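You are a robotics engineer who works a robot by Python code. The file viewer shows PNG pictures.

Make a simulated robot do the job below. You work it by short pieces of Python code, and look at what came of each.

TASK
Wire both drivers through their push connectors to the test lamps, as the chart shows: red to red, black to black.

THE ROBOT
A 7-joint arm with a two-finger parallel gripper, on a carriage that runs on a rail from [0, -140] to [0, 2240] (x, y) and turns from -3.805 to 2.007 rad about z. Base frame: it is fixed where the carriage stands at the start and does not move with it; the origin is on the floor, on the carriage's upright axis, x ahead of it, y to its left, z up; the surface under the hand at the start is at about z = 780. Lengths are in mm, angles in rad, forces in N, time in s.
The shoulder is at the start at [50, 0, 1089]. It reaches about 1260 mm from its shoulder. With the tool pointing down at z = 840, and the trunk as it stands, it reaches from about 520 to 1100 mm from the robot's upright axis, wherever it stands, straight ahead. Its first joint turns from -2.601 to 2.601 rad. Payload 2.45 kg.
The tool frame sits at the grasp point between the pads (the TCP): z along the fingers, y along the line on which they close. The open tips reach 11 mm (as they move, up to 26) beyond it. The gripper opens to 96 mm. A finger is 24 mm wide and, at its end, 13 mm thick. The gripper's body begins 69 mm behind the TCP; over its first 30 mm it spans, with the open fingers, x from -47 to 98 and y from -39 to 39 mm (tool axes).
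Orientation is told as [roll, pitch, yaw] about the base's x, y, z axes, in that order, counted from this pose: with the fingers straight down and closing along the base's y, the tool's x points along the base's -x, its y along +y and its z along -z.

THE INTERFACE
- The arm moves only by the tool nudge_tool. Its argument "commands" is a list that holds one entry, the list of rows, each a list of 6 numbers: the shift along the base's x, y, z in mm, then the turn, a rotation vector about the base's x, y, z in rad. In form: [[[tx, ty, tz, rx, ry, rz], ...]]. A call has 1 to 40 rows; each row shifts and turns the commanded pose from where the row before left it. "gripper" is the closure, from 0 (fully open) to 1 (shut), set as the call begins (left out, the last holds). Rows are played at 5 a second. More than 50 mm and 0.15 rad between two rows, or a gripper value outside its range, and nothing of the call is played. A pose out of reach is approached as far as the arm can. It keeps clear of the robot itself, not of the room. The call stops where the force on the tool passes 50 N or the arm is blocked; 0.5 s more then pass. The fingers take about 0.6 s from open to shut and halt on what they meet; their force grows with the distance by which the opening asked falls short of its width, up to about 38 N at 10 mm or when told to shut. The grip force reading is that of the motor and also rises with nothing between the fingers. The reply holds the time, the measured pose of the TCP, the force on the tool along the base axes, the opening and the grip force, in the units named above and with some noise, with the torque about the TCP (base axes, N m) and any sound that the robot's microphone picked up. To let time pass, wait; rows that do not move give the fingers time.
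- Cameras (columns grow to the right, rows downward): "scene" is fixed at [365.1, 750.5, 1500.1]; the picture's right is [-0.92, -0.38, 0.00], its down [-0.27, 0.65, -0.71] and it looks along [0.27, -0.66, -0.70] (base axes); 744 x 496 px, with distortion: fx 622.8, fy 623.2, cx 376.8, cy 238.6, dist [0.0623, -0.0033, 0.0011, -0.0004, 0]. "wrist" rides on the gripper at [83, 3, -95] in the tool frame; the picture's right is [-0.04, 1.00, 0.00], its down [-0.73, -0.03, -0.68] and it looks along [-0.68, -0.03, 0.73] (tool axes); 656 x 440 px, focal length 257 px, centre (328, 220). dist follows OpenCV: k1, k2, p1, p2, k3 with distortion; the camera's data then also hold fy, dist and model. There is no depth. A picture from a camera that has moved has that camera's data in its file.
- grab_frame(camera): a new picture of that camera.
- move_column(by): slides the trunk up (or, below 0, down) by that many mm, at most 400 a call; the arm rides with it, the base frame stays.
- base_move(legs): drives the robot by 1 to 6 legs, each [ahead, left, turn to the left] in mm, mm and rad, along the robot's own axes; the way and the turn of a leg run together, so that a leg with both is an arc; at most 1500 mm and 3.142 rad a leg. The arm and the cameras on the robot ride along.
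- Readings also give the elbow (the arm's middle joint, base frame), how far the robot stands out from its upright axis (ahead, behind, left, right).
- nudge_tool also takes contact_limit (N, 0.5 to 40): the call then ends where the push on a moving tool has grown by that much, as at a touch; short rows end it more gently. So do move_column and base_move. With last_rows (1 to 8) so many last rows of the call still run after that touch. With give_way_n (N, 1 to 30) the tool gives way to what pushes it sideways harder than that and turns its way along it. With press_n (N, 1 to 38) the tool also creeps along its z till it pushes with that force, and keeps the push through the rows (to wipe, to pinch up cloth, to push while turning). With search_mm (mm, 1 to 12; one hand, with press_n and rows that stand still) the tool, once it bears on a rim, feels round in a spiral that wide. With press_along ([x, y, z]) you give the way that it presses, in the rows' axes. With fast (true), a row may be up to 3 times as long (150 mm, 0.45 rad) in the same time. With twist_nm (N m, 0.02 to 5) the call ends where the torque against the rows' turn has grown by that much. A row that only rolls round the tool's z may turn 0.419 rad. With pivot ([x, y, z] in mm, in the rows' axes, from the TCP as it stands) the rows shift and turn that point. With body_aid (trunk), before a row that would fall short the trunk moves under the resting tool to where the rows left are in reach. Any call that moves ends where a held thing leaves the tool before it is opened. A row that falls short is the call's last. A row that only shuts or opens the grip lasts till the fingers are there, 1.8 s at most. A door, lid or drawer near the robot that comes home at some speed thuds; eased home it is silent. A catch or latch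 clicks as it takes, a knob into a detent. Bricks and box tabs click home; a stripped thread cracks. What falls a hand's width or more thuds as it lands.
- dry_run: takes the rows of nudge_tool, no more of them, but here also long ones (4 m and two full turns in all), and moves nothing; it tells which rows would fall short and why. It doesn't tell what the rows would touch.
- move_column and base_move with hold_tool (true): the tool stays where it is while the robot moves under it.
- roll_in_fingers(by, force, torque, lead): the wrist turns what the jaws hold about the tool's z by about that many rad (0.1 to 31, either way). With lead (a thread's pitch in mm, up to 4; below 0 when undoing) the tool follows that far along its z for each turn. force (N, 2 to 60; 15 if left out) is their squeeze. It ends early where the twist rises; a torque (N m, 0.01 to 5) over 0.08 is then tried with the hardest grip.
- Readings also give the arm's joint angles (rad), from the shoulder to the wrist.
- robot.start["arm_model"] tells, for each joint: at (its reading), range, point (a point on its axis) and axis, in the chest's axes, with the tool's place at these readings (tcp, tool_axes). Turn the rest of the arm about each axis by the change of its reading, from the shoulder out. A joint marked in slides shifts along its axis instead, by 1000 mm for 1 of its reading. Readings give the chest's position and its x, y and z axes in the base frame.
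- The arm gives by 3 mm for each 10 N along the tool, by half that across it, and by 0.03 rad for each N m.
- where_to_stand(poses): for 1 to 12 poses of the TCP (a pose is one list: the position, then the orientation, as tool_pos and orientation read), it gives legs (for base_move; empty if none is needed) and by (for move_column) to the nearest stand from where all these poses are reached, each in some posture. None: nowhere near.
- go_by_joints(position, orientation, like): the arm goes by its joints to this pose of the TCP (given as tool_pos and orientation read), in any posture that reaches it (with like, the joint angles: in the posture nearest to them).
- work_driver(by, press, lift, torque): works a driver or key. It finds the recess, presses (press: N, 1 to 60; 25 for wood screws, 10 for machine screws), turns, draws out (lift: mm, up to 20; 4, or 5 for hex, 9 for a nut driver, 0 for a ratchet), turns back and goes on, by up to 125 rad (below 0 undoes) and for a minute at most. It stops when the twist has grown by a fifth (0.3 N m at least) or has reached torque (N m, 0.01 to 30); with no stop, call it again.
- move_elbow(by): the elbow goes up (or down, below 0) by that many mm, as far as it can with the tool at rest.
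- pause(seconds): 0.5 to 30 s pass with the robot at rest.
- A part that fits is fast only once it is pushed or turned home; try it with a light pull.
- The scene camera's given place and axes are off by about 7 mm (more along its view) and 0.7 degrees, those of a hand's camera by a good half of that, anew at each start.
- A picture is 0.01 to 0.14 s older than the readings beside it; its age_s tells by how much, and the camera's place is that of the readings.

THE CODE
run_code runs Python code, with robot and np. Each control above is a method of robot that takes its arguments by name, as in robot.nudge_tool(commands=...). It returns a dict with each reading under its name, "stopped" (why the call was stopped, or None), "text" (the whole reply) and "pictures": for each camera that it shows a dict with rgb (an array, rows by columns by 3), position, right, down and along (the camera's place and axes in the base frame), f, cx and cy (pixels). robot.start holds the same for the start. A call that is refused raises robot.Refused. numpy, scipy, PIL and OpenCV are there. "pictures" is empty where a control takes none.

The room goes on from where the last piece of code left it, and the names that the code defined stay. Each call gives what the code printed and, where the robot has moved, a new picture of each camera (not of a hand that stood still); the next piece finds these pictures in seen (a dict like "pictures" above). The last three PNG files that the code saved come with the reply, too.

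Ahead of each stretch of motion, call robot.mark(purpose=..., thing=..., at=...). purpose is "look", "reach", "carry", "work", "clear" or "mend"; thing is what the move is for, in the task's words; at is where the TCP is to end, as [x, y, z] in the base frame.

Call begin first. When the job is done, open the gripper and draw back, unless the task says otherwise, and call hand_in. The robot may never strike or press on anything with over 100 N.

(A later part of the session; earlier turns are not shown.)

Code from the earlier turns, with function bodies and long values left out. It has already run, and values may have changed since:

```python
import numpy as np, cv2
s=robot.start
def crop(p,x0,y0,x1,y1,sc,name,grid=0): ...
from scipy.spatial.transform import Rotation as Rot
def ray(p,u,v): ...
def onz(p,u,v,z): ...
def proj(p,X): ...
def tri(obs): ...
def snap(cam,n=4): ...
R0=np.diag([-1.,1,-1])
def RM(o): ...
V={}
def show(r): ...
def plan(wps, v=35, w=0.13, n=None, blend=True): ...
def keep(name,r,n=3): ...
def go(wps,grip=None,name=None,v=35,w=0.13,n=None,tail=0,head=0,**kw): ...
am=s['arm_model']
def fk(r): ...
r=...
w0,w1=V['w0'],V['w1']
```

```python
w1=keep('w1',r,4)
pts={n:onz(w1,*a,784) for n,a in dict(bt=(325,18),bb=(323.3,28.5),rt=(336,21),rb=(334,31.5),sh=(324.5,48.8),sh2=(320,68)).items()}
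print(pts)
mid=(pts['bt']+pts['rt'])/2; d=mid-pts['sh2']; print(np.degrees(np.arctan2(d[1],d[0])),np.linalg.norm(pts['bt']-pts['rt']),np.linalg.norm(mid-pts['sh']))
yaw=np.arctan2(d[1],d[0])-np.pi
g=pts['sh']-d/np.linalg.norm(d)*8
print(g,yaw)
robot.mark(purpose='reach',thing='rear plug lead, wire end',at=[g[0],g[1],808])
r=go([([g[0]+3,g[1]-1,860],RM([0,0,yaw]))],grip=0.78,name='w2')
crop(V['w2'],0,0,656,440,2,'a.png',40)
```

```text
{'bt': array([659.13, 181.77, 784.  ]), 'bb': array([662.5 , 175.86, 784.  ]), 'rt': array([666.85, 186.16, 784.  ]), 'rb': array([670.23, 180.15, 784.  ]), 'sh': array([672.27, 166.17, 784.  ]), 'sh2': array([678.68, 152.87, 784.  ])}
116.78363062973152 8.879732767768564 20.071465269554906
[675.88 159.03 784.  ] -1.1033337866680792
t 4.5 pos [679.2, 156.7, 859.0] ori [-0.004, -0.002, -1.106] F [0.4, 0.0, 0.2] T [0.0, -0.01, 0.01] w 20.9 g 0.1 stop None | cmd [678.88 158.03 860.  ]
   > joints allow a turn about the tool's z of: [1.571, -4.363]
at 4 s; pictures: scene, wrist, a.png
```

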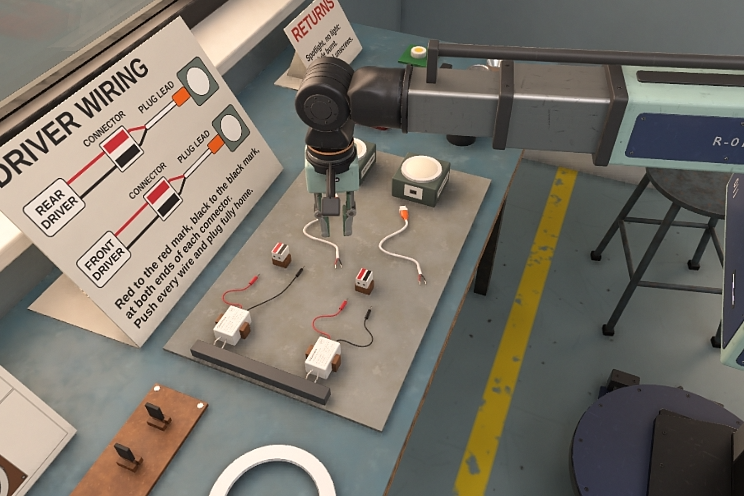

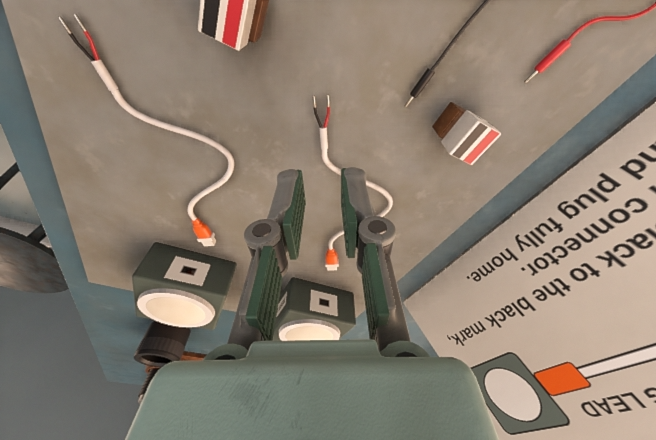

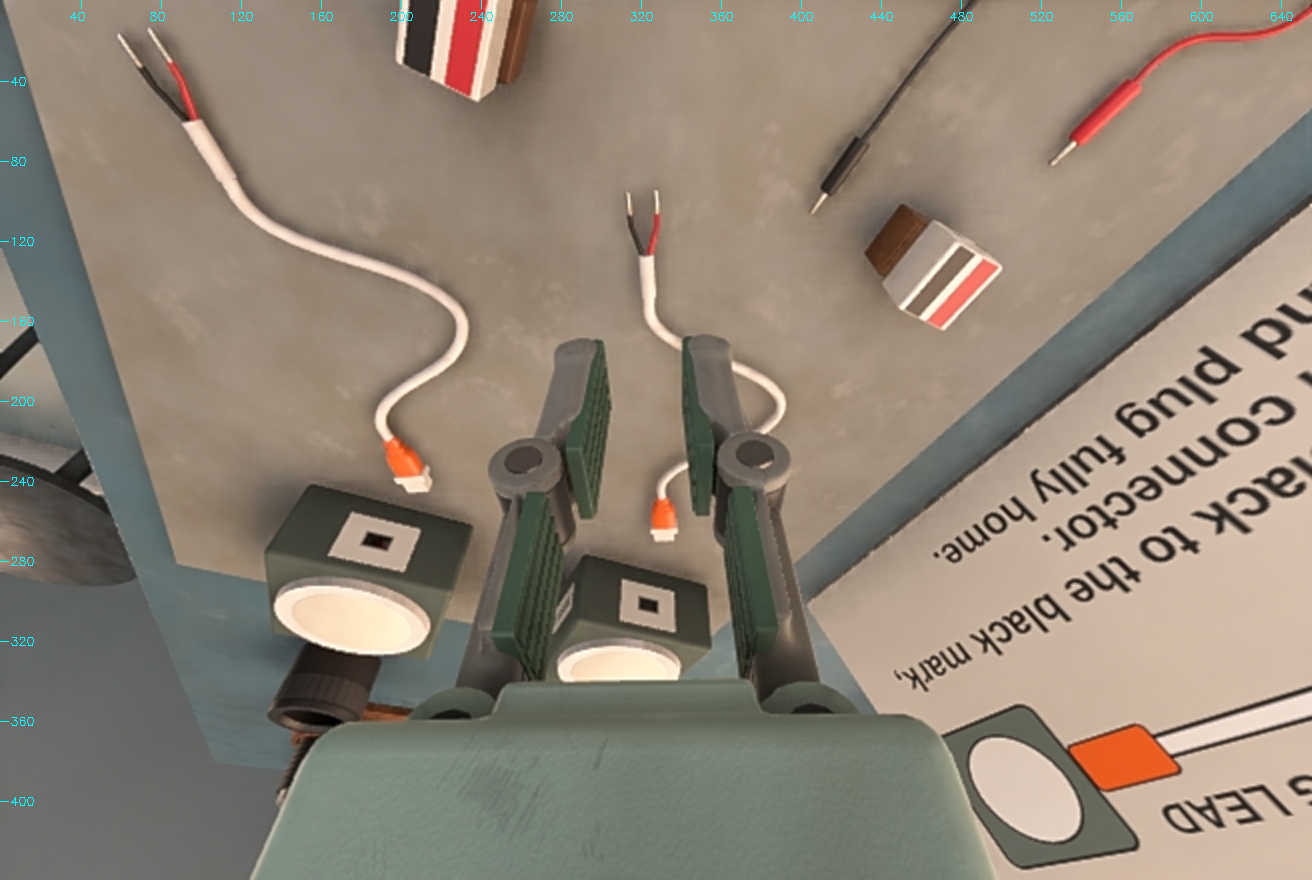

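```python
w2=V['w2']
for k in ['w0','w1','w2']:
    v=V[k]; Rt=RM(v['to'])@R0
    print(Rt.T@(v['position']-v['tp']), (Rt.T@v['right']).round(4).tolist(),(Rt.T@v['along']).round(4).tolist())
print(fk(r))
crop(w2,390,55,550,175,8,'a.png',10)
crop(w2,265,85,385,215,8,'b.png',10)
crop(w2,125,205,365,335,5,'c.png',10)
```

```text
[ 82.79   3.7  -93.02] [-0.0402, 0.9992, 0.0004] [-0.6799, -0.0276, 0.7326]
[ 82.02   3.69 -95.41] [-0.0409, 0.9993, -0.0018] [-0.679, -0.0266, 0.7336]
[ 83.57   3.03 -94.18] [-0.0389, 0.9993, -0.0002] [-0.6794, -0.0262, 0.7335]
[677.64 157.11 859.65]
at 4 s; pictures: a.png, b.png, c.png
```

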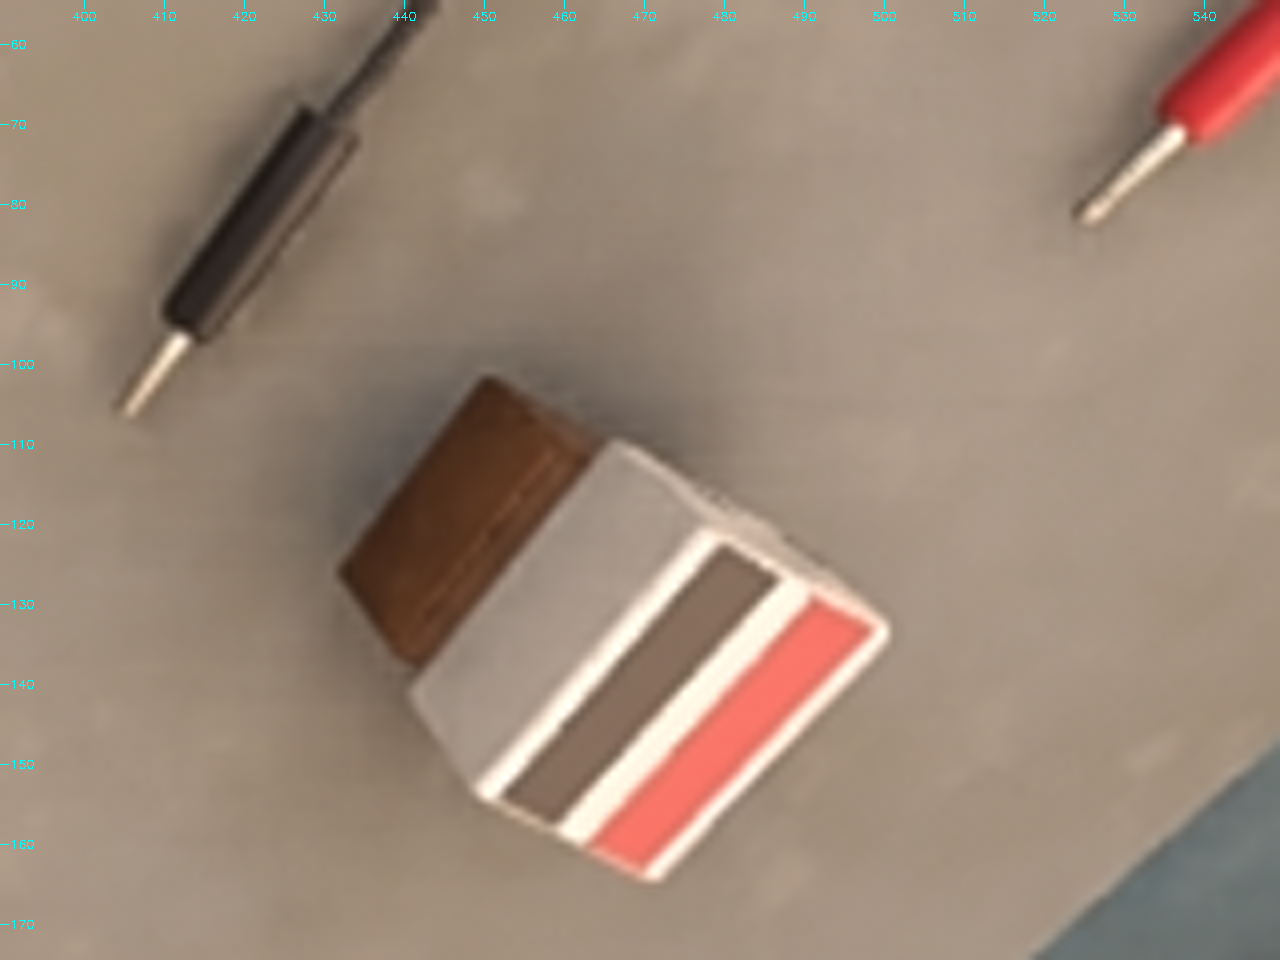

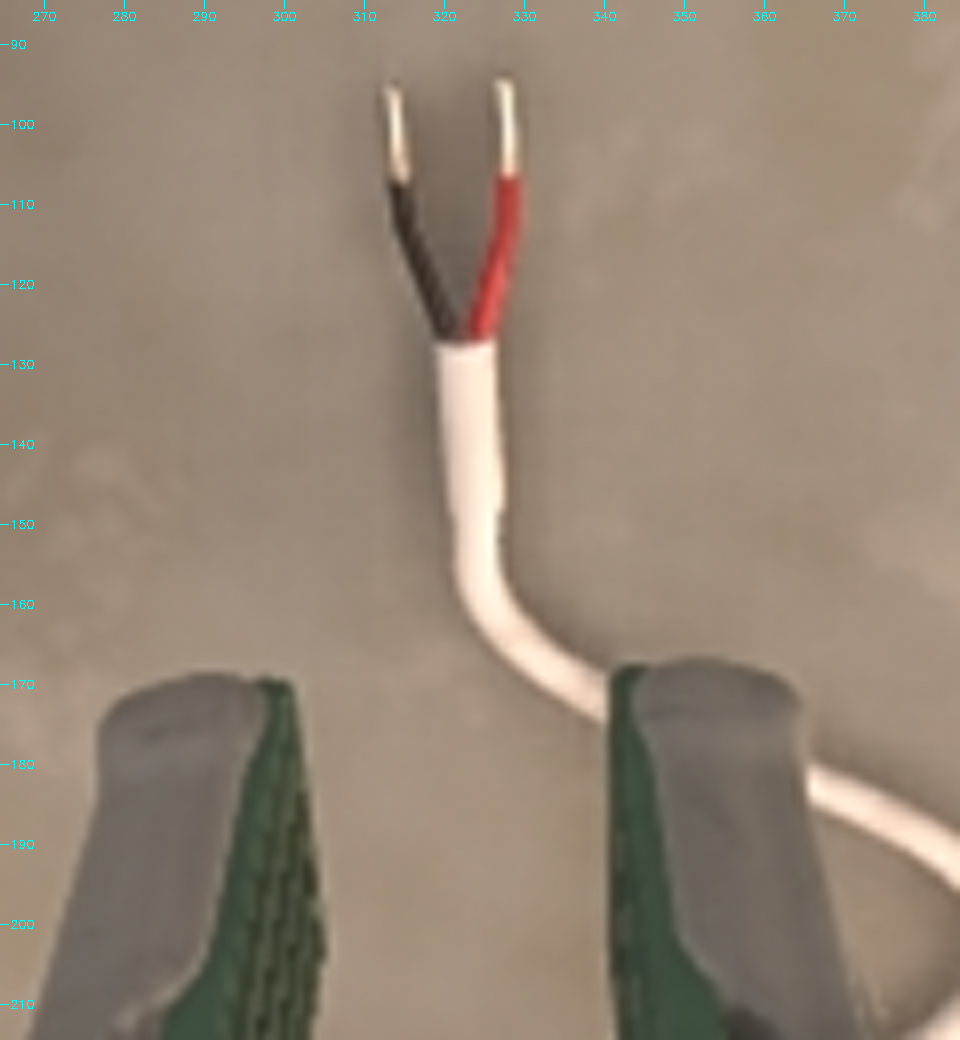

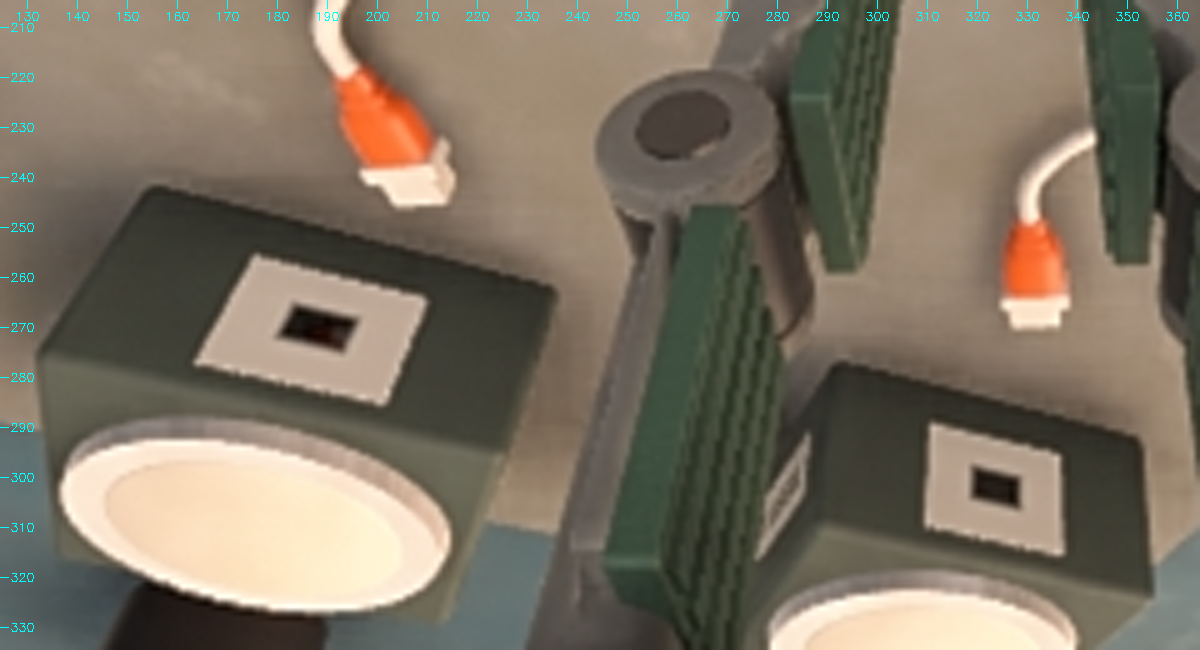

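```python
from scipy.optimize import least_squares
CT=np.array([83.,3.3,-94.5])
_r=np.array([-0.0400,0.9992,-0.0004]);_a=np.array([-0.6794,-0.0269,0.7333]);_a/=np.linalg.norm(_a);_r-=_a*(_r@_a);_r/=np.linalg.norm(_r)
CR=np.stack([_r,np.cross(_a,_r),_a],1)   # camera axes in tool frame
def toolpose(v):
    Rc=np.stack([v['right'],v['down'],v['along']],1); U,_,Vt=np.linalg.svd(Rc); Rc=U@Vt
    Rt=Rc@CR.T; return v['position']-Rt@CT,Rt
OBS={}
def add(view,x0,y0,sc,**pp):
    for n,(X,Y) in pp.items(): OBS[(view,n)]=np.array([x0+X/sc-0.5,y0+Y/sc-0.5])
add('w2',390,55,8,Rbt=(124,414),Rbs=(186,334),Rrt=(1083,220),Rrs=(1183,128),Rk1=(722,541),Rk2=(783,580),Rk3=(555,825),Rk4=(500,797),Rr1=(817,596),Rr2=(875,631),Rr3=(644,876),Rr4=(589,848),Rw1=(488,375),Rw2=(337,572))
add('w1',300,5,6,Rbt=(535,292),Rbs=(577,248),Rrt=(1009,346),Rrs=(1058,309),Rk1=(815,413),Rk2=(835,441),Rk3=(700,565),Rk4=(680,540),Rr1=(851,461),Rr2=(871,489),Rr3=(738,607),Rr4=(718,583),fbt=(153,80),fbb=(145,143),frt=(220,98),frb=(208,162),Rw1=(718,340),Rw2=(619,439))
add('w0',455,5,12,Rbt=(346,176),Rbs=(425,176),Rrt=(532,797),Rrs=(597,800),Rk1=(534,585),Rk2=(514,642),Rk3=(302,652),Rk4=(317,593),Rr1=(503,686),Rr2=(488,744),Rr3=(267,753),Rr4=(282,695),Rw2=(222,474))
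add('w2',265,85,8,fbt=(392,87),fbb=(400,181),frt=(504,78),frb=(508,176))
add('w2',125,205,5,Fp1=(255,253),Fp2=(429,298),Fp3=(386,407),Fp4=(193,363),Fh=(318,328),Rp1=(931,422),Rp2=(1061,455),Rp3=(1065,557),Rp4=(925,526),Rh=(995,488))
add('w1',80,90,6,Fp1=(441,295),Fp2=(633,411),Fp3=(573,489),Fp4=(360,368),Fh=(506,390))
HE=np.zeros(6); DV={}
def cam(name,he=None,dv=None):
    he=HE if he is None else he
    dv=DV.get(name,np.zeros(6)) if dv is None else dv
    v=V[name]
    if 'T' not in v: v['T']=toolpose(v)
    t,Rt=v['T']; t=t+dv[:3]; Rt=Rot.from_rotvec(dv[3:]).as_matrix()@Rt
    Rc=Rt@Rot.from_rotvec(he[3:]).as_matrix()@CR
    return dict(position=t+Rt@(CT+he[:3]),right=Rc[:,0],down=Rc[:,1],along=Rc[:,2],f=257.,cx=327.5,cy=219.5,rgb=v['rgb'],t=t,Rt=Rt)
def ba(sp=0.5,sr=0.001,verbose=True,extra=None):
    global HE,PT
    from collections import Counter
    cnt=Counter(n for v,n in OBS); names=[n for n in cnt if cnt[n]>1]; views=sorted({v for v,n in OBS if cnt[n]>1})
    X0=np.array([tri([(cam(v),*OBS[(v,m)]) for v,m in OBS if m==n])[0] for n in names])
    ix={v:[i for i,n in enumerate(names) if (v,n) in OBS] for v in views}; uv={v:np.array([OBS[(v,names[i])] for i in ix[v]]) for v in views}
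    nv=len(views)
    def f(x):
        he=x[:6];dv=x[6:6+6*nv].reshape(-1,6);X=x[6+6*nv:].reshape(-1,3)
        res=[he[:3]/2.5,he[3:]/0.005,(dv[:,:3]/sp).ravel(),(dv[:,3:]/sr).ravel()]
        if extra: res.append(extra(he))
        for i,v in enumerate(views): res.append(((proj(cam(v,he,dv[i]),X[ix[v]])-uv[v])/0.3).ravel())
        return np.concatenate(res)
    o=least_squares(f,np.r_[HE,np.zeros(6*nv),X0.ravel()],x_scale='jac')
    HE=o.x[:6]
    for i,v in enumerate(views): DV[v]=o.x[6+6*i:12+6*i]
    PT=dict(zip(names,o.x[6+6*nv:].reshape(-1,3)))
    sd=np.sqrt(np.diag(np.linalg.inv(o.jac.T@o.jac)))
    print('cost',2*o.cost,'dof',len(o.fun)-len(o.x),'HE',HE[:3],HE[3:]*1000,'sd',sd[:3],sd[3:6]*1000)
    for v in views: print(v,DV[v][:3],DV[v][3:]*1000,'tp-T',V[v]['tp']-V[v]['T'][0])
    if verbose:
        for i,n in enumerate(names): print(n,PT[n],sd[6+6*nv+3*i:9+6*nv+3*i])
ba()
crop(w0,170,180,250,300,8,'a.png',10)
crop(w0,400,175,480,295,8,'b.png',10)
crop(w2,270,160,370,270,9,'c.png',10)
```

```text
cost 33.47166677348834 dof 49 HE [ 2.97  4.04 -0.03] [ 0.45  0.16 -3.7 ] sd [1.52 1.57 2.5 ] [3.81 3.46 4.58]
w0 [-0.14  0.06  0.05] [0.27 0.02 0.05] tp-T [-0.28 -0.31  1.41]
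w1 [-0.28 -0.16  0.  ] [-0.27  0.1  -0.6 ] tp-T [-0.97  0.36 -0.87]
w2 [ 0.41  0.11 -0.05] [0.02 0.11 0.65] tp-T [ 0.44 -0.43  0.33]
Rbt [715.43 204.94 785.47] [1.17 1.17 2.97]
Rbs [715.5  212.06 786.83] [1.17 1.17 2.98]
Rrt [771.33 246.1  785.47] [1.16 1.09 3.01]
Rrs [771.93 253.12 786.14] [1.18 1.09 3.02]
Rk1 [745.05 220.73 815.2 ] [1.12 1.11 2.86]
Rk2 [749.81 220.61 816.35] [1.12 1.1  2.86]
Rk3 [749.76 199.86 815.99] [1.1  1.1  2.84]
Rk4 [744.95 199.8  815.42] [1.11 1.11 2.84]
Rr1 [753.36 220.73 815.93] [1.11 1.09 2.86]
Rr2 [758.12 220.69 816.94] [1.11 1.09 2.85]
Rr3 [758.41 199.72 816.51] [1.09 1.09 2.83]
Rr4 [753.53 199.64 815.91] [1.09 1.09 2.83]
Rw1 [740.46 218.93 783.31] [1.26 1.12 3.18]
Rw2 [739.84 201.57 784.3 ] [1.13 1.13 2.96]
fbt [660.25 186.84 785.89] [1.31 1.34 3.1 ]
fbb [663.5  181.26 787.61] [1.3  1.34 3.09]
frt [667.77 191.31 786.86] [1.29 1.31 3.1 ]
frb [670.95 185.35 788.27] [1.28 1.31 3.09]
Fp1 [594.64   0.69 796.06] [1.83 2.48 3.19]
Fp2 [626.99   1.07 796.63] [1.68 2.43 3.18]
Fp3 [627.32   0.59 821.14] [1.7  2.37 3.05]
Fp4 [594.55   0.44 820.97] [1.84 2.42 3.05]
Fh [610.82   0.97 808.76] [1.76 2.42 3.11]
at 4 s; pictures: a.png, b.png, c.png
```

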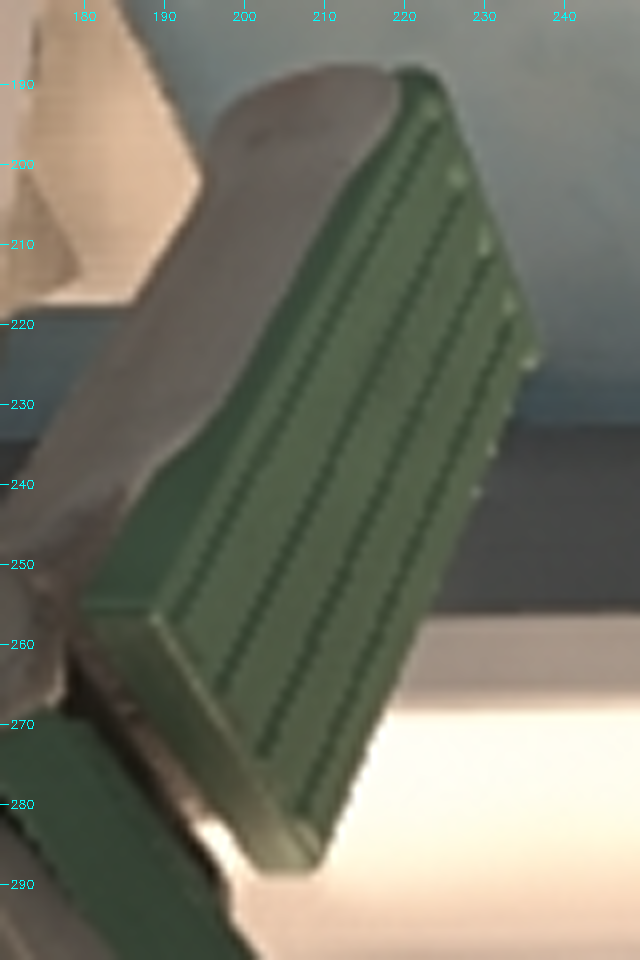

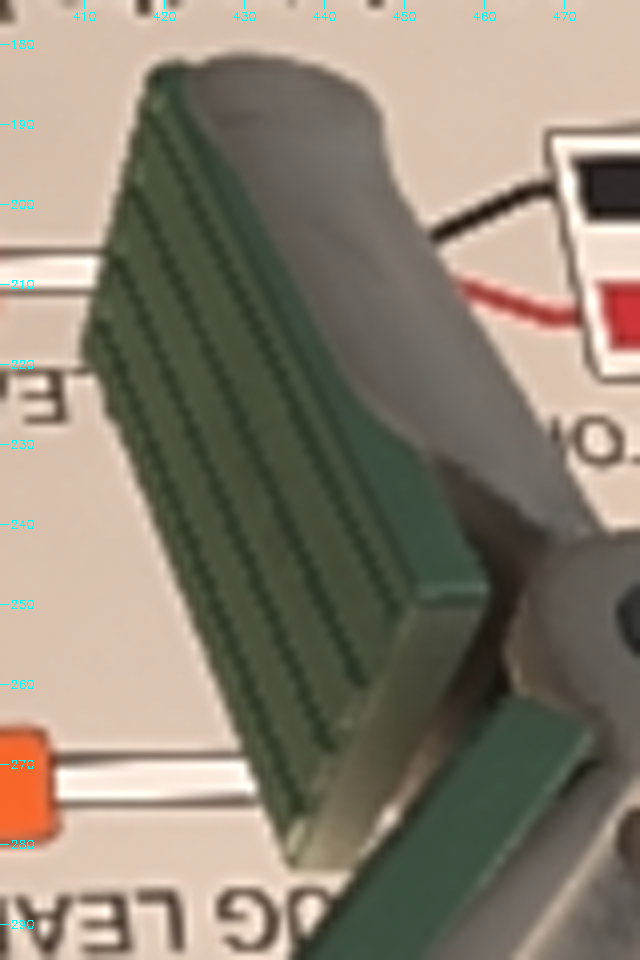

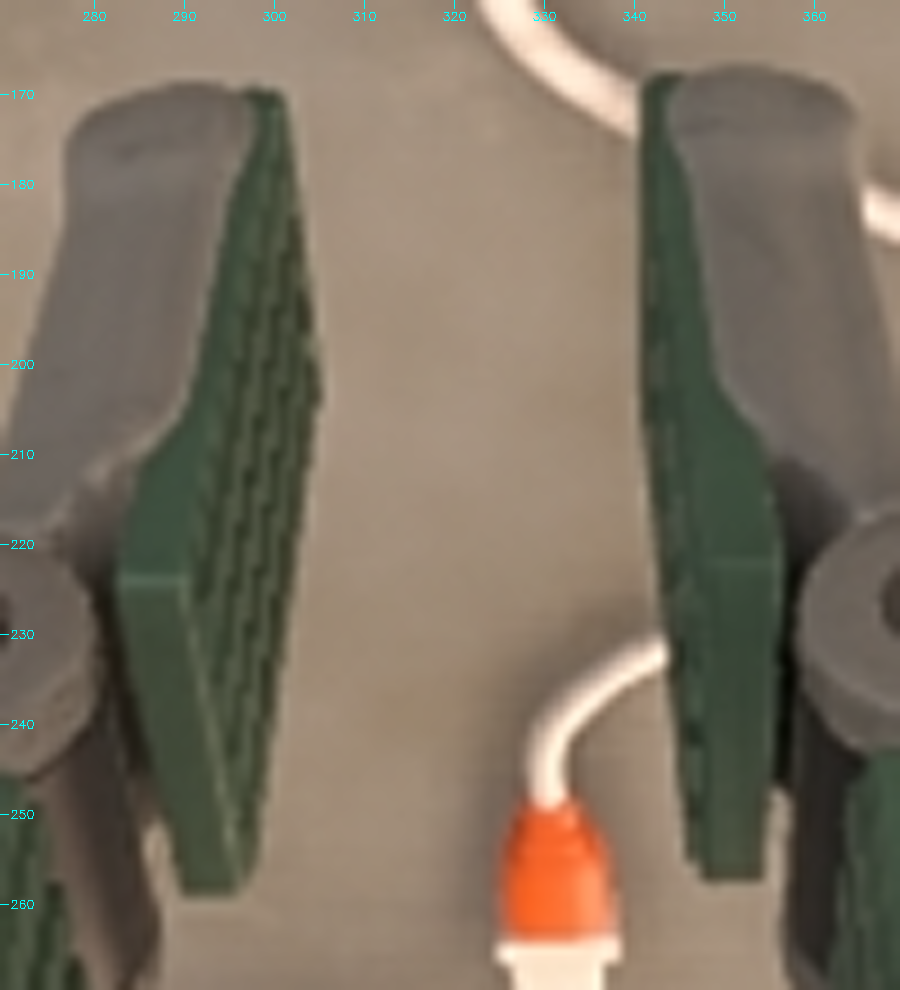

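```python
FO=[(0,-1,1,1,224.5,188.5),(0,-1,-1,1,237.6,223.9),(0,-1,1,0,189.5,256.0),(0,-1,-1,0,209.75,288.5),(0,1,1,1,418,182.75),(0,1,-1,1,409.5,218.9),(0,1,1,0,451.4,249.1),(0,1,-1,0,435.5,283),
(1,-1,1,1,301.3,169.5),(1,-1,-1,1,305.6,203.4),(1,-1,1,0,290.3,223.9),(1,-1,-1,0,297.3,258.7),(1,1,1,1,340.7,167.8),(1,1,-1,1,340.6,202.3),(1,1,-1,0,346.2,257.3)]
FO=np.array(FO)
def tcam(he=None):
    he=HE if he is None else he
    Rc=Rot.from_rotvec(he[3:]).as_matrix()@CR
    return dict(position=CT+he[:3],right=Rc[:,0],down=Rc[:,1],along=Rc[:,2],f=257.,cx=327.5,cy=219.5)
FP=np.array([11,11,25,38,0.])
def fres(q,c):
    a,z0,z1,L,dl=q
    X=np.stack([FO[:,2]*a,FO[:,1]*(np.where(FO[:,0]==0,48.05,10.45)+dl),np.where(FO[:,0]==0,z0,z1)-(1-FO[:,3])*L],1)
    return np.r_[((proj(c,X)-FO[:,4:])/0.6).ravel(),(z0-11)/0.6,dl/0.5]
def fextra(he):
    global FP
    c=tcam(he); q=FP.copy()
    for it in range(3):
        r0=fres(q,c); J=np.stack([(fres(q+e*1e-4,c)-r0)/1e-4 for e in np.eye(5)],1); q=q-np.linalg.lstsq(J,r0,rcond=None)[0]
    fextra.q=q
    return fres(q,c)
_fc={}
def fex(he):
    k=he.tobytes()
    if k not in _fc: _fc[k]=fextra(he)
    return _fc[k]
ba(extra=fex); print(fextra(HE),fextra.q)
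c=cam('w2')
for n,a in dict(sh=(322.8,127.3),sh2=(324,148.5),cab=(324.3,157)).items(): print(n,onz(c,*a,786.5))
print(c['t'])
```

```text
cost 119.3230856438488 dof 81 HE [ 2.54  3.27 -0.21] [-0.07  6.16 -0.01] sd [0.42 0.4  0.73] [2.09 2.39 2.62]
w0 [-0.09  0.19  0.15] [ 0.6  -0.11 -0.02] tp-T [-0.28 -0.31  1.41]
w1 [-0.2  -0.34  0.  ] [-0.33  0.02 -0.63] tp-T [-0.97  0.36 -0.87]
w2 [ 0.29  0.15 -0.15] [-0.14  0.29  0.69] tp-T [ 0.44 -0.43  0.33]
Rbt [714.44 204.85 784.88] [0.58 0.52 1.46]
Rbs [714.54 211.98 786.27] [0.59 0.51 1.47]
Rrt [770.65 245.89 784.86] [0.81 0.57 1.51]
Rrs [771.28 252.92 785.56] [0.83 0.58 1.53]
Rk1 [744.28 220.41 814.66] [0.67 0.5  1.3 ]
Rk2 [749.05 220.27 815.8 ] [0.68 0.51 1.29]
Rk3 [748.9  199.49 815.37] [0.64 0.51 1.25]
Rk4 [744.08 199.45 814.81] [0.63 0.51 1.25]
Rr1 [752.61 220.38 815.37] [0.69 0.51 1.29]
Rr2 [757.38 220.32 816.37] [0.7  0.51 1.28]
Rr3 [757.57 199.31 815.86] [0.66 0.52 1.24]
Rr4 [752.68 199.25 815.27] [0.65 0.52 1.24]
Rw1 [739.57 218.79 782.71] [0.85 0.54 1.84]
Rw2 [738.88 201.39 783.6 ] [0.64 0.54 1.42]
fbt [659.09 186.91 785.29] [0.49 0.57 1.72]
fbb [662.34 181.29 786.96] [0.49 0.59 1.69]
frt [666.65 191.35 786.27] [0.5  0.56 1.73]
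frb [669.83 185.36 787.63] [0.5  0.57 1.7 ]
Fp1 [592.53  -0.06 794.23] [0.89 1.7  1.67]
Fp2 [625.05   0.3  794.79] [0.74 1.73 1.69]
Fp3 [625.46  -0.29 819.43] [0.7  1.64 1.47]
Fp4 [592.52  -0.41 819.29] [0.83 1.61 1.45]
Fh [608.84   0.16 806.99] [0.78 1.66 1.56]
[-2.08  0.9  -2.31 -1.85 -0.07 -0.8   1.64  1.62  1.96 -0.36  2.04 -2.13 -2.73 -0.7  -1.58  2.35 -1.87  0.18 -1.87 -0.66  3.19 -0.11  2.2   0.29
  1.4   0.61  1.77 -0.78 -1.48  0.63  0.02  1.62] [11.66 11.01 26.92 42.95  0.81]
sh [672.34 171.45 786.5 ]
sh2 [679.22 157.88 786.5 ]
cab [682.11 151.91 786.5 ]
[679.06 157.28 858.52]
at 4 s; pictures: none, as the robot has not moved
```

```python
robot.mark(purpose='reach',thing='rear plug lead, wire end',at=[677.7,161.3,809.5])
r=go([([677.5,161.6,818],RM([0,0,-1.089]))],name='w3',v=20)
c=cam('w3'); print(c['t'])
crop(V['w3'],265,115,385,245,8,'a.png',10)
crop(V['w3'],410,75,610,235,6,'b.png',10)
crop(V['w3'],130,0,290,130,7,'c.png',10)
```

```text
t 5.7 pos [676.5, 162.1, 817.3] ori [-0.005, -0.001, -1.086] F [-0.2, -0.4, 0.3] T [-0.01, 0.0, 0.01] w 20.9 g 0.0 stop None | cmd [677.5 161.6 818. ]
   > joints allow a turn about the tool's z of: [1.571, -4.363]
[676.41 161.04 815.16]
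at 6 s; pictures: scene, wrist, a.png, b.png, c.png
```

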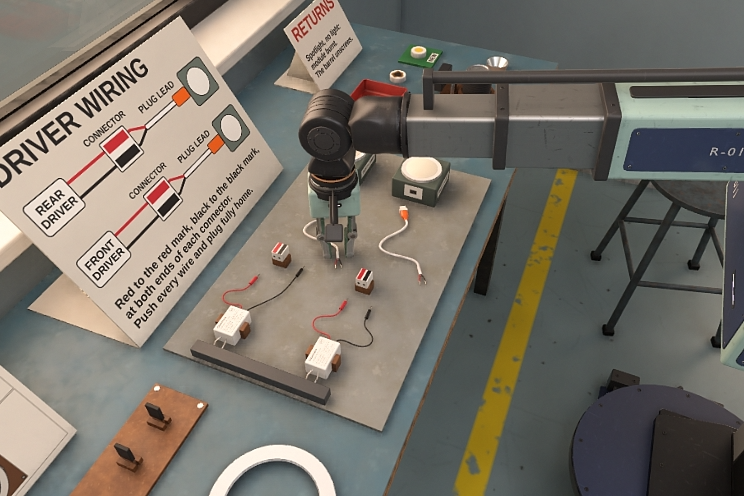

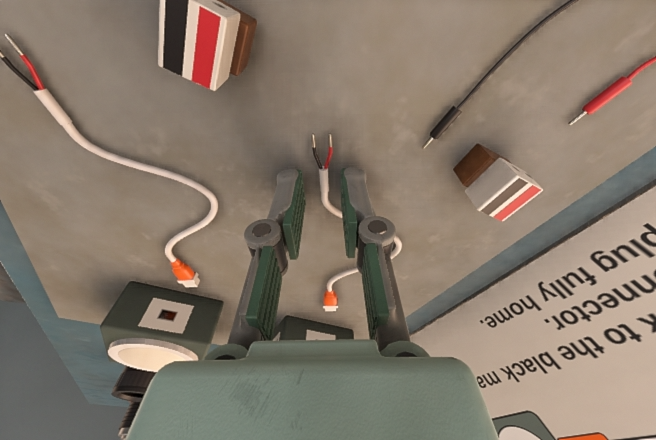

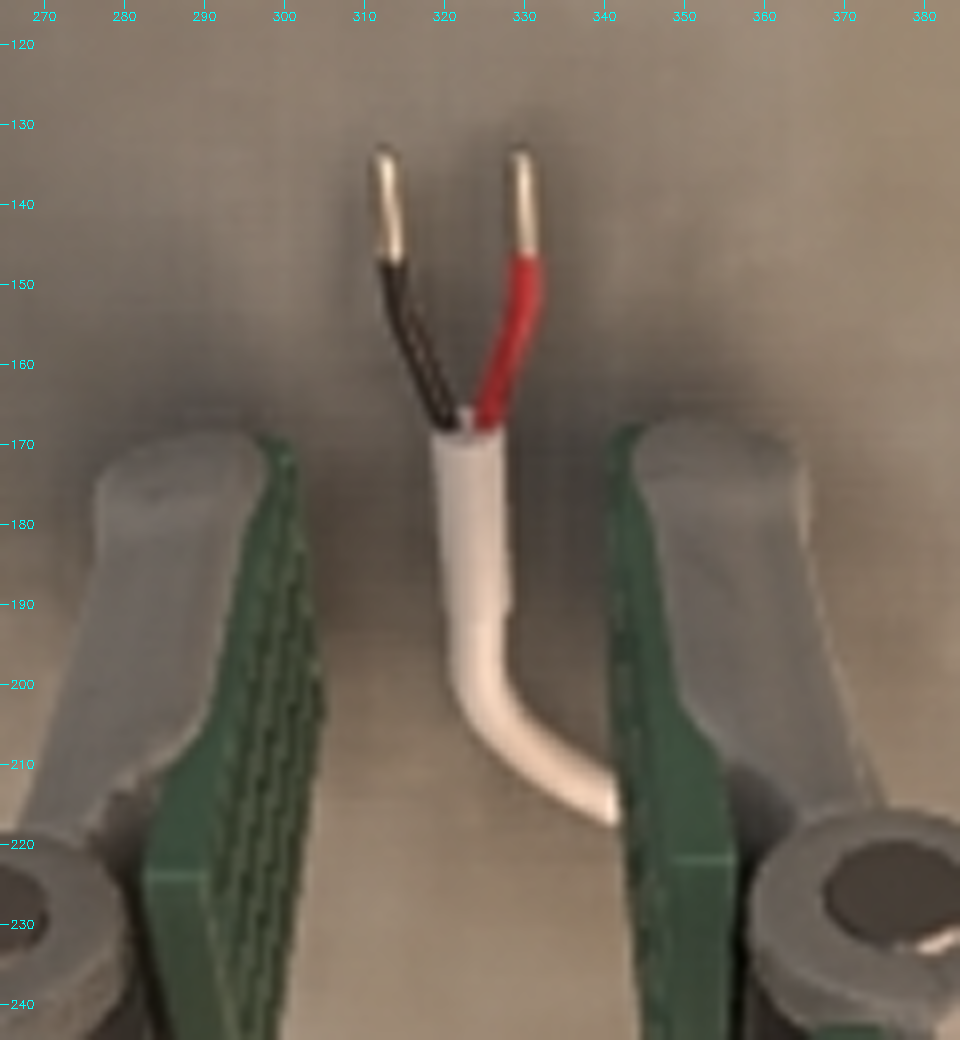

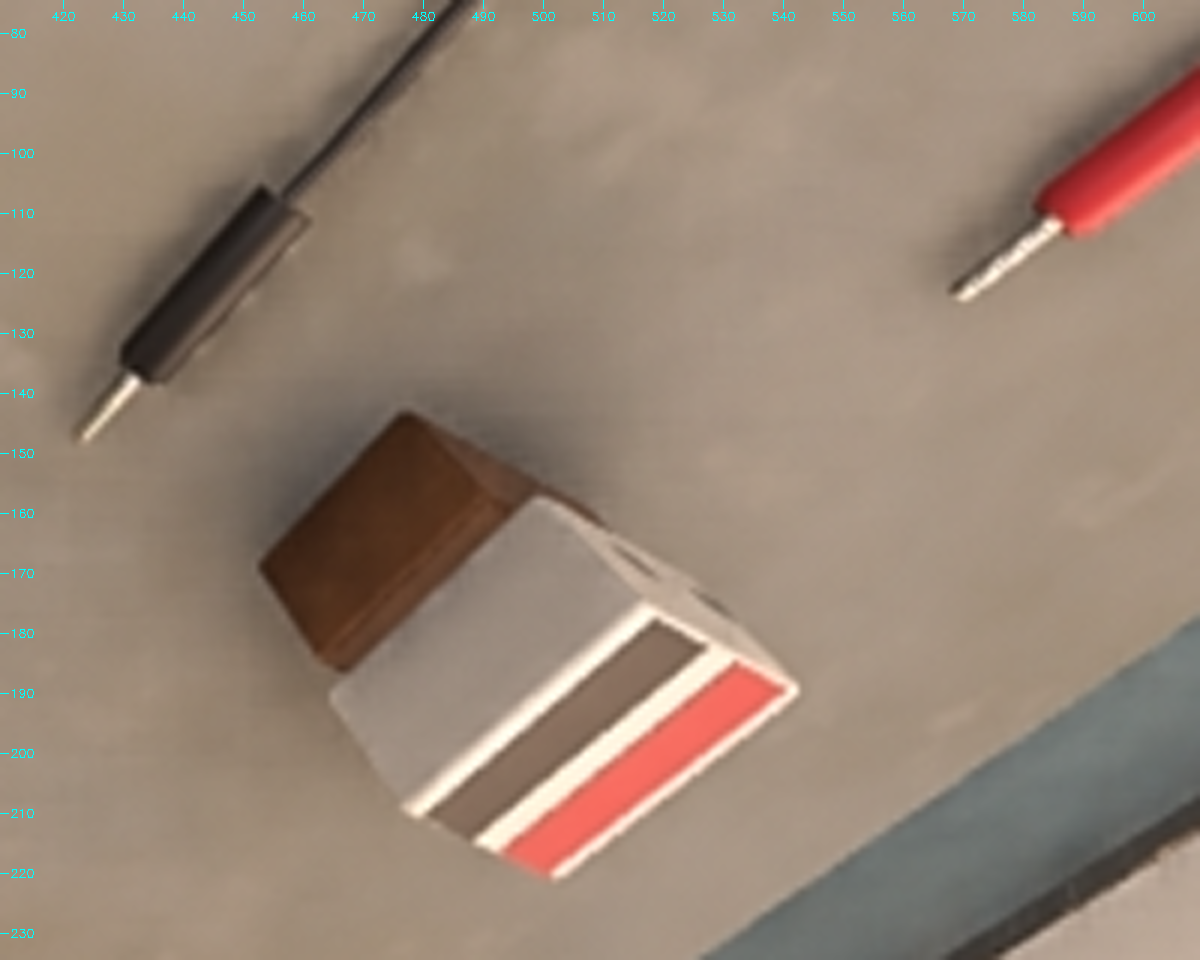

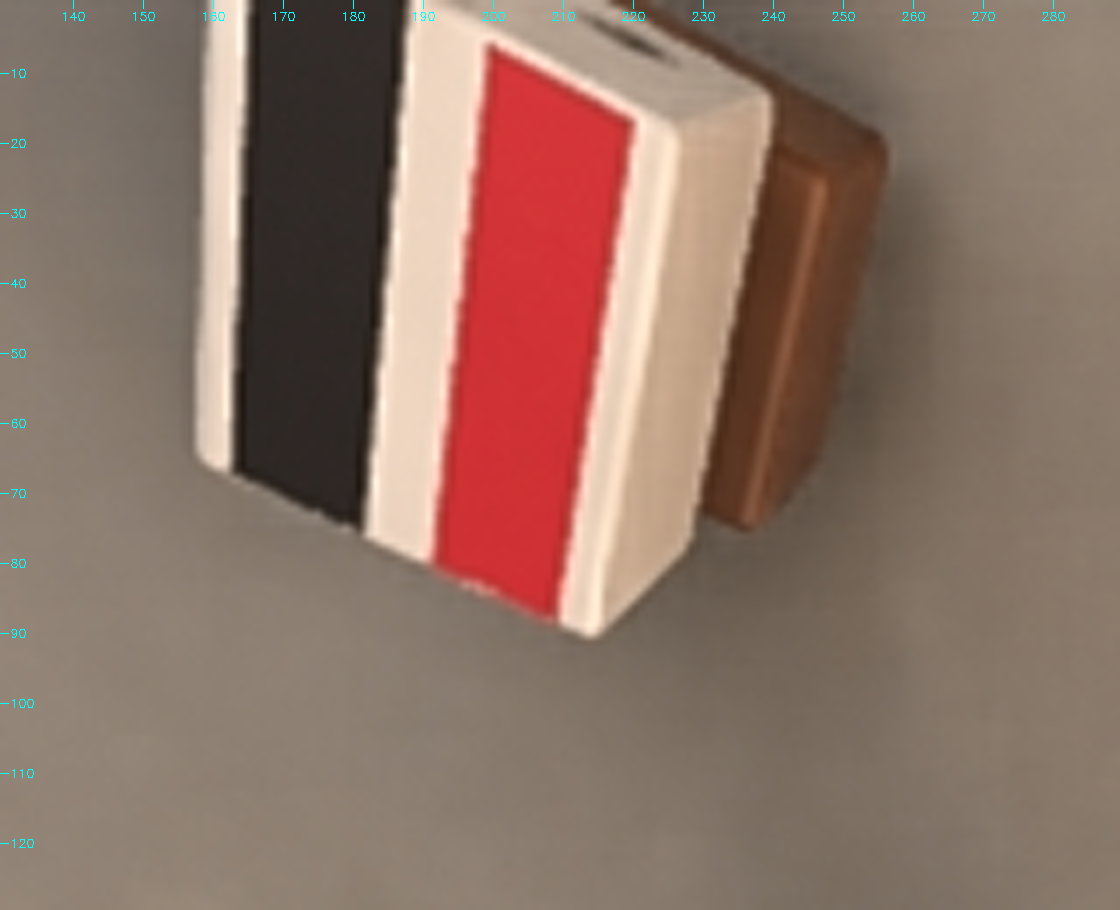

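```python
add('w3',265,115,8,fbt=(384,149),fbb=(392,262),frt=(521,146),frb=(525,256))
add('w3',410,75,6,Rbt=(79,441),Rbs=(138,376),Rrt=(953,297),Rrs=(1060,221),Rk1=(657,617),Rk2=(710,648),Rk3=(470,842),Rk4=(424,817),Rr1=(738,660),Rr2=(787,689),Rr3=(546,878),Rr4=(499,853),Rw1=(406,409),Rw2=(257,566))
ba(sp=1.2,extra=fex); print(fk(r))
c=cam('w3');print(c['t'])
for n,a in dict(sh=(322.9,167.3),sh2=(324.4,190.5)).items():
    X=onz(c,*a,786); print(n,X,c['Rt'].T@(X-c['t']))
for n in ['fbt','frt']: print(n,c['Rt'].T@(PT[n]-c['t']))
```

```text
cost 139.29659317483186 dof 117 HE [ 2.57  3.34 -0.17] [0.38 5.76 0.29] sd [0.42 0.43 0.76] [2.25 2.78 2.75]
w0 [-0.3   0.12  0.26] [ 0.37 -0.1  -0.12] tp-T [-0.28 -0.31  1.41]
w1 [-0.12 -0.55 -0.28] [-0.26 -0.13 -0.65] tp-T [-0.97  0.36 -0.87]
w2 [ 0.44 -0.12 -0.39] [-0.12  0.14  0.34] tp-T [ 0.44 -0.43  0.33]
w3 [-0.02  0.55  0.41] [0.   0.15 0.46] tp-T [0.09 1.06 2.14]
Rbt [714.41 204.55 785.29] [0.85 0.76 1.68]
Rbs [714.52 211.65 786.36] [0.86 0.75 1.69]
Rrt [770.49 245.37 785.03] [1.1  0.84 1.71]
Rrs [771.18 252.56 785.78] [1.11 0.85 1.71]
Rk1 [744.21 220.13 814.85] [0.95 0.75 1.51]
Rk2 [749.08 220.07 815.78] [0.97 0.76 1.5 ]
Rk3 [748.71 199.12 815.69] [0.94 0.75 1.47]
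Rk4 [743.95 199.12 815.05] [0.92 0.74 1.48]
Rr1 [752.67 220.14 815.17] [0.98 0.76 1.5 ]
Rr2 [757.51 220.09 815.93] [1.   0.76 1.49]
Rr3 [757.48 198.97 815.86] [0.97 0.75 1.47]
Rr4 [752.63 198.91 815.12] [0.95 0.75 1.47]
Rw1 [739.49 218.51 783.02] [1.   0.78 1.77]
Rw2 [738.87 201.09 783.59] [0.92 0.77 1.66]
fbt [659.3  186.57 784.5 ] [0.73 0.77 1.76]
fbb [662.44 181.09 787.17] [0.73 0.78 1.72]
frt [666.82 191.06 785.8 ] [0.74 0.76 1.75]
frb [670.01 185.04 787.07] [0.74 0.77 1.73]
Fp1 [592.61  -0.17 794.17] [1.04 2.02 1.96]
Fp2 [625.11   0.17 794.73] [0.9  2.03 1.96]
Fp3 [625.52  -0.4  819.36] [0.86 1.96 1.73]
Fp4 [592.6   -0.51 819.21] [1.   1.95 1.72]
Fh [608.91   0.05 806.93] [0.94 1.98 1.84]
[676.23 161.43 816.77]
[676.39 161.6  815.57]
sh [672.04 171.74 786.  ] [11.01  1.06 29.56]
sh2 [679.44 157.79 786.  ] [-4.78  1.12 29.57]
fbt [30.07 -3.31 31.09]
frt [30.54  5.43 29.72]
at 6 s; pictures: none, as the robot has not moved
```

```python
rows=[[0.6,0.15,-2,0,0,0],[0.5,0.1,-1.5,0,0,0]]+[[0,0,-0.8,0,0,0]]*8
r=robot.nudge_tool(commands=[rows],contact_limit=2.0); show(r)
keep('w4',r); c=cam('w4'); print(c['t'],fk(r))
crop(V['w4'],265,115,385,245,8,'a.png',10)
```

```text
t 7.5 pos [677.4, 163.4, 812.4] ori [-0.003, -0.001, -1.086] F [-0.1, 0.4, 0.3] T [0.01, 0.0, 0.0] w 20.9 g 0.1 stop stopped in row 7: the force on the tool changed by as much as was asked; the commanded pose now lies on the row's line, as far along as the tool got | cmd [677.5 161.6 818. ]
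   > joints allow a turn about the tool's z of: [1.571, -4.363]
   > stopped in row 7: the force on the tool changed by as much as was asked; the commanded pose now lies on the row's line, as far along as the tool got
[677.55 161.47 812.54] [677.23 163.25 812.6 ]
at 7 s; pictures: scene, wrist, a.png
```

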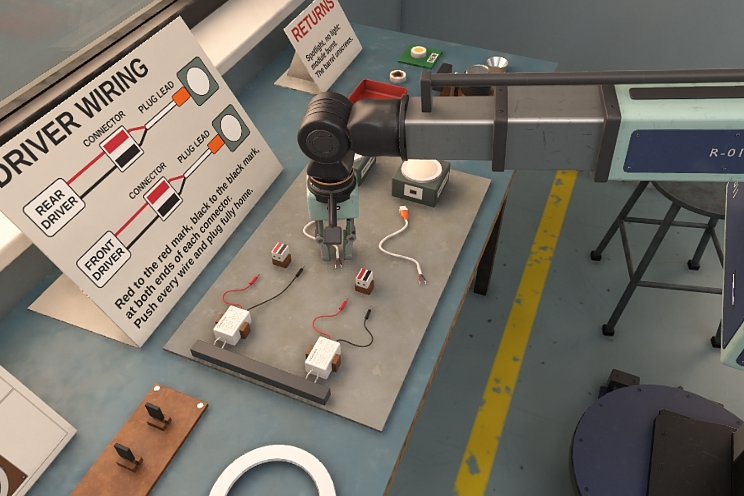

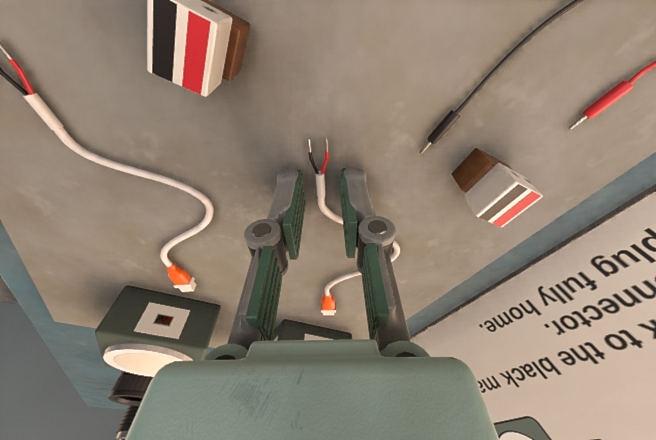

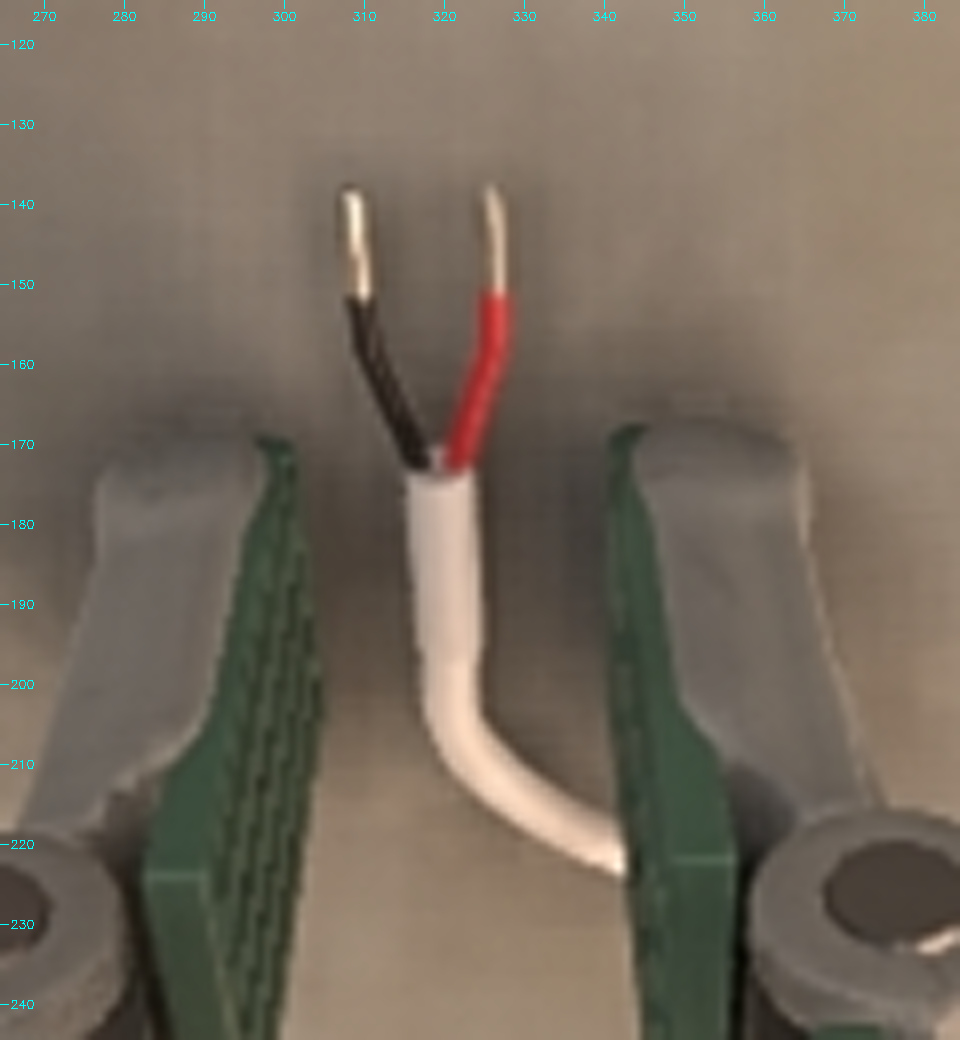

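```python
def track(a,b,names=None,hw=7,normal=(0,0,1),srch=8):
    # transfer observed points from view a to view b by warped-patch matching
    ca,cb=cam(a),cam(b); out={}
    A=V[a]['rgb'].astype(np.float32);B=V[b]['rgb'].astype(np.float32)
    for (v,n),uv in list(OBS.items()):
        if v!=a or (names and n not in names) or n not in PT: continue
        o,d=ray(ca,*uv); X=o+d*((PT[n]-o)@d); ub=proj(cb,X)
        if not(hw+2<ub[0]<656-hw-2 and hw+2<ub[1]<440-hw-2): continue
        S=4; g=np.arange(-hw*S,hw*S+1)/S; U,W=np.meshgrid(ub[0]+g,ub[1]+g)
        D=((U-cb['cx'])/257)[...,None]*cb['right']+((W-cb['cy'])/257)[...,None]*cb['down']+cb['along']
        nn=np.array(normal,float); Y=cb['position']+D*(((X-cb['position'])@nn)/(D@nn))[...,None]
        m=proj(ca,Y.reshape(-1,3)).reshape(*U.shape,2).astype(np.float32)
        T=cv2.remap(A,m[...,0],m[...,1],cv2.INTER_CUBIC,borderMode=cv2.BORDER_REPLICATE)
        g2=np.arange(-(hw+srch)*S,(hw+srch)*S+1)/S;U,W=np.meshgrid(ub[0]+g2,ub[1]+g2)
        I=cv2.remap(B,U.astype(np.float32),W.astype(np.float32),cv2.INTER_CUBIC,borderMode=cv2.BORDER_REPLICATE)
        M=cv2.matchTemplate(I,T,cv2.TM_CCOEFF_NORMED); j,i=np.unravel_index(M.argmax(),M.shape)
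        if 0<i<M.shape[1]-1 and 0<j<M.shape[0]-1 and M[j,i]>0.85:
            di=0.5*(M[j,i-1]-M[j,i+1])/(M[j,i-1]-2*M[j,i]+M[j,i+1]);dj=0.5*(M[j-1,i]-M[j+1,i])/(M[j-1,i]-2*M[j,i]+M[j+1,i])
            out[n]=ub+np.array([i+di,j+dj])/S-srch; OBS[(b,n)]=out[n]
    return out
add('w3',130,0,7,Fr1=(488,42),Fr2=(637,122),Fr3=(556,622),Fr4=(432,565),Fk3=(363,535),Fk4=(233,472))
for n in ['Fr1','Fr2','Fr3','Fr4','Fk3','Fk4']: PT[n]=onz(cam('w3'),*OBS[('w3',n)],815.4)
print(track('w3','w2',['Fr3','Fr4','Fk3','Fk4']))
print(track('w2','w3',['Fp1','Fp2','Fp3','Fp4','Fh'],normal=(0,1,0)))
print(list(track('w3','w4',[n for n in PT if n[:2] not in('Fp','Fh')])),list(track('w3','w4',['Fp1','Fp2','Fp3','Fp4','Fh'],normal=(0,1,0))))
ba(sp=0.9,extra=fex)
```

```text
{'Fr3': array([234.48,  48.43]), 'Fr4': array([221.69,  41.89]), 'Fk3': array([214.31,  38.43]), 'Fk4': array([201.18,  31.48])}
{'Fp1': array([153.2 , 296.58]), 'Fp2': array([193.58, 305.34]), 'Fp3': array([182.17, 333.64]), 'Fp4': array([137.21, 325.44]), 'Fh': array([167.15, 314.66])}
['fbt', 'fbb', 'frt', 'frb', 'Rbt', 'Rbs', 'Rrt', 'Rrs', 'Rk1', 'Rk2', 'Rk3', 'Rk4', 'Rr1', 'Rr2', 'Rr3', 'Rr4', 'Rw1', 'Rw2', 'Fr2', 'Fr3', 'Fr4', 'Fk3', 'Fk4'] ['Fp1', 'Fp2', 'Fp3', 'Fp4', 'Fh']
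cost 155.91948391777422 dof 186 HE [ 2.67  3.3  -0.14] [ 0.36  5.04 -0.07] sd [0.41 0.41 0.74] [2.13 2.51 2.69]
w0 [-0.42  0.08  0.1 ] [ 0.39 -0.02 -0.07] tp-T [-0.28 -0.31  1.41]
w1 [-0.16 -0.84 -0.2 ] [-0.26 -0.16 -0.71] tp-T [-0.97  0.36 -0.87]
w2 [ 0.42 -0.51 -0.16] [-0.08  0.06  0.25] tp-T [ 0.44 -0.43  0.33]
w3 [-0.02  0.12  0.66] [ 0.46 -0.16  0.4 ] tp-T [0.09 1.06 2.14]
w4 [ 0.18  1.15 -0.4 ] [-0.64  0.42  0.23] tp-T [-0.15  1.93 -0.14]
Rbt [714.35 204.24 785.76] [0.64 0.58 1.31]
Rbs [714.39 211.27 786.85] [0.65 0.57 1.32]
Rrt [770.27 245.   785.59] [0.86 0.62 1.34]
Rrs [770.95 252.16 786.34] [0.88 0.63 1.34]
Rk1 [744.04 219.78 815.32] [0.73 0.56 1.17]
Rk2 [748.93 219.75 816.17] [0.75 0.57 1.17]
Rk3 [748.49 198.76 816.2 ] [0.71 0.57 1.14]
Rk4 [743.75 198.77 815.52] [0.7  0.57 1.15]
Rr1 [752.5  219.8  815.57] [0.76 0.57 1.17]
Rr2 [757.35 219.76 816.29] [0.77 0.57 1.17]
Rr3 [757.24 198.6  816.35] [0.74 0.58 1.14]
Rr4 [752.43 198.56 815.56] [0.72 0.58 1.14]
Rw1 [739.33 218.13 783.52] [0.78 0.59 1.39]
Rw2 [738.71 200.74 784.12] [0.7  0.6  1.29]
fbt [659.3  186.23 784.92] [0.52 0.61 1.35]
fbb [662.4  180.77 787.74] [0.51 0.62 1.32]
frt [666.86 190.66 785.8 ] [0.53 0.59 1.35]
frb [670.   184.7  787.44] [0.53 0.61 1.33]
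Fp1 [592.81   0.25 795.17] [0.78 1.45 1.25]
Fp2 [625.22   0.07 795.23] [0.69 1.46 1.26]
Fp3 [625.61  -0.27 820.  ] [0.66 1.41 1.14]
Fp4 [592.78  -0.5  819.76] [0.75 1.4  1.14]
Fh [609.05   0.17 807.6 ] [0.72 1.43 1.19]
Fr2 [617.76 220.58 817.18] [1.3  1.08 4.3 ]
Fr3 [617.34 199.24 816.52] [0.6  0.66 1.45]
Fr4 [611.81 199.51 817.01] [0.63 0.66 1.43]
Fk3 [608.7  199.38 816.84] [0.65 0.66 1.43]
Fk4 [603.19 199.69 817.08] [0.68 0.66 1.41]
at 7 s; pictures: none, as the robot has not moved
```

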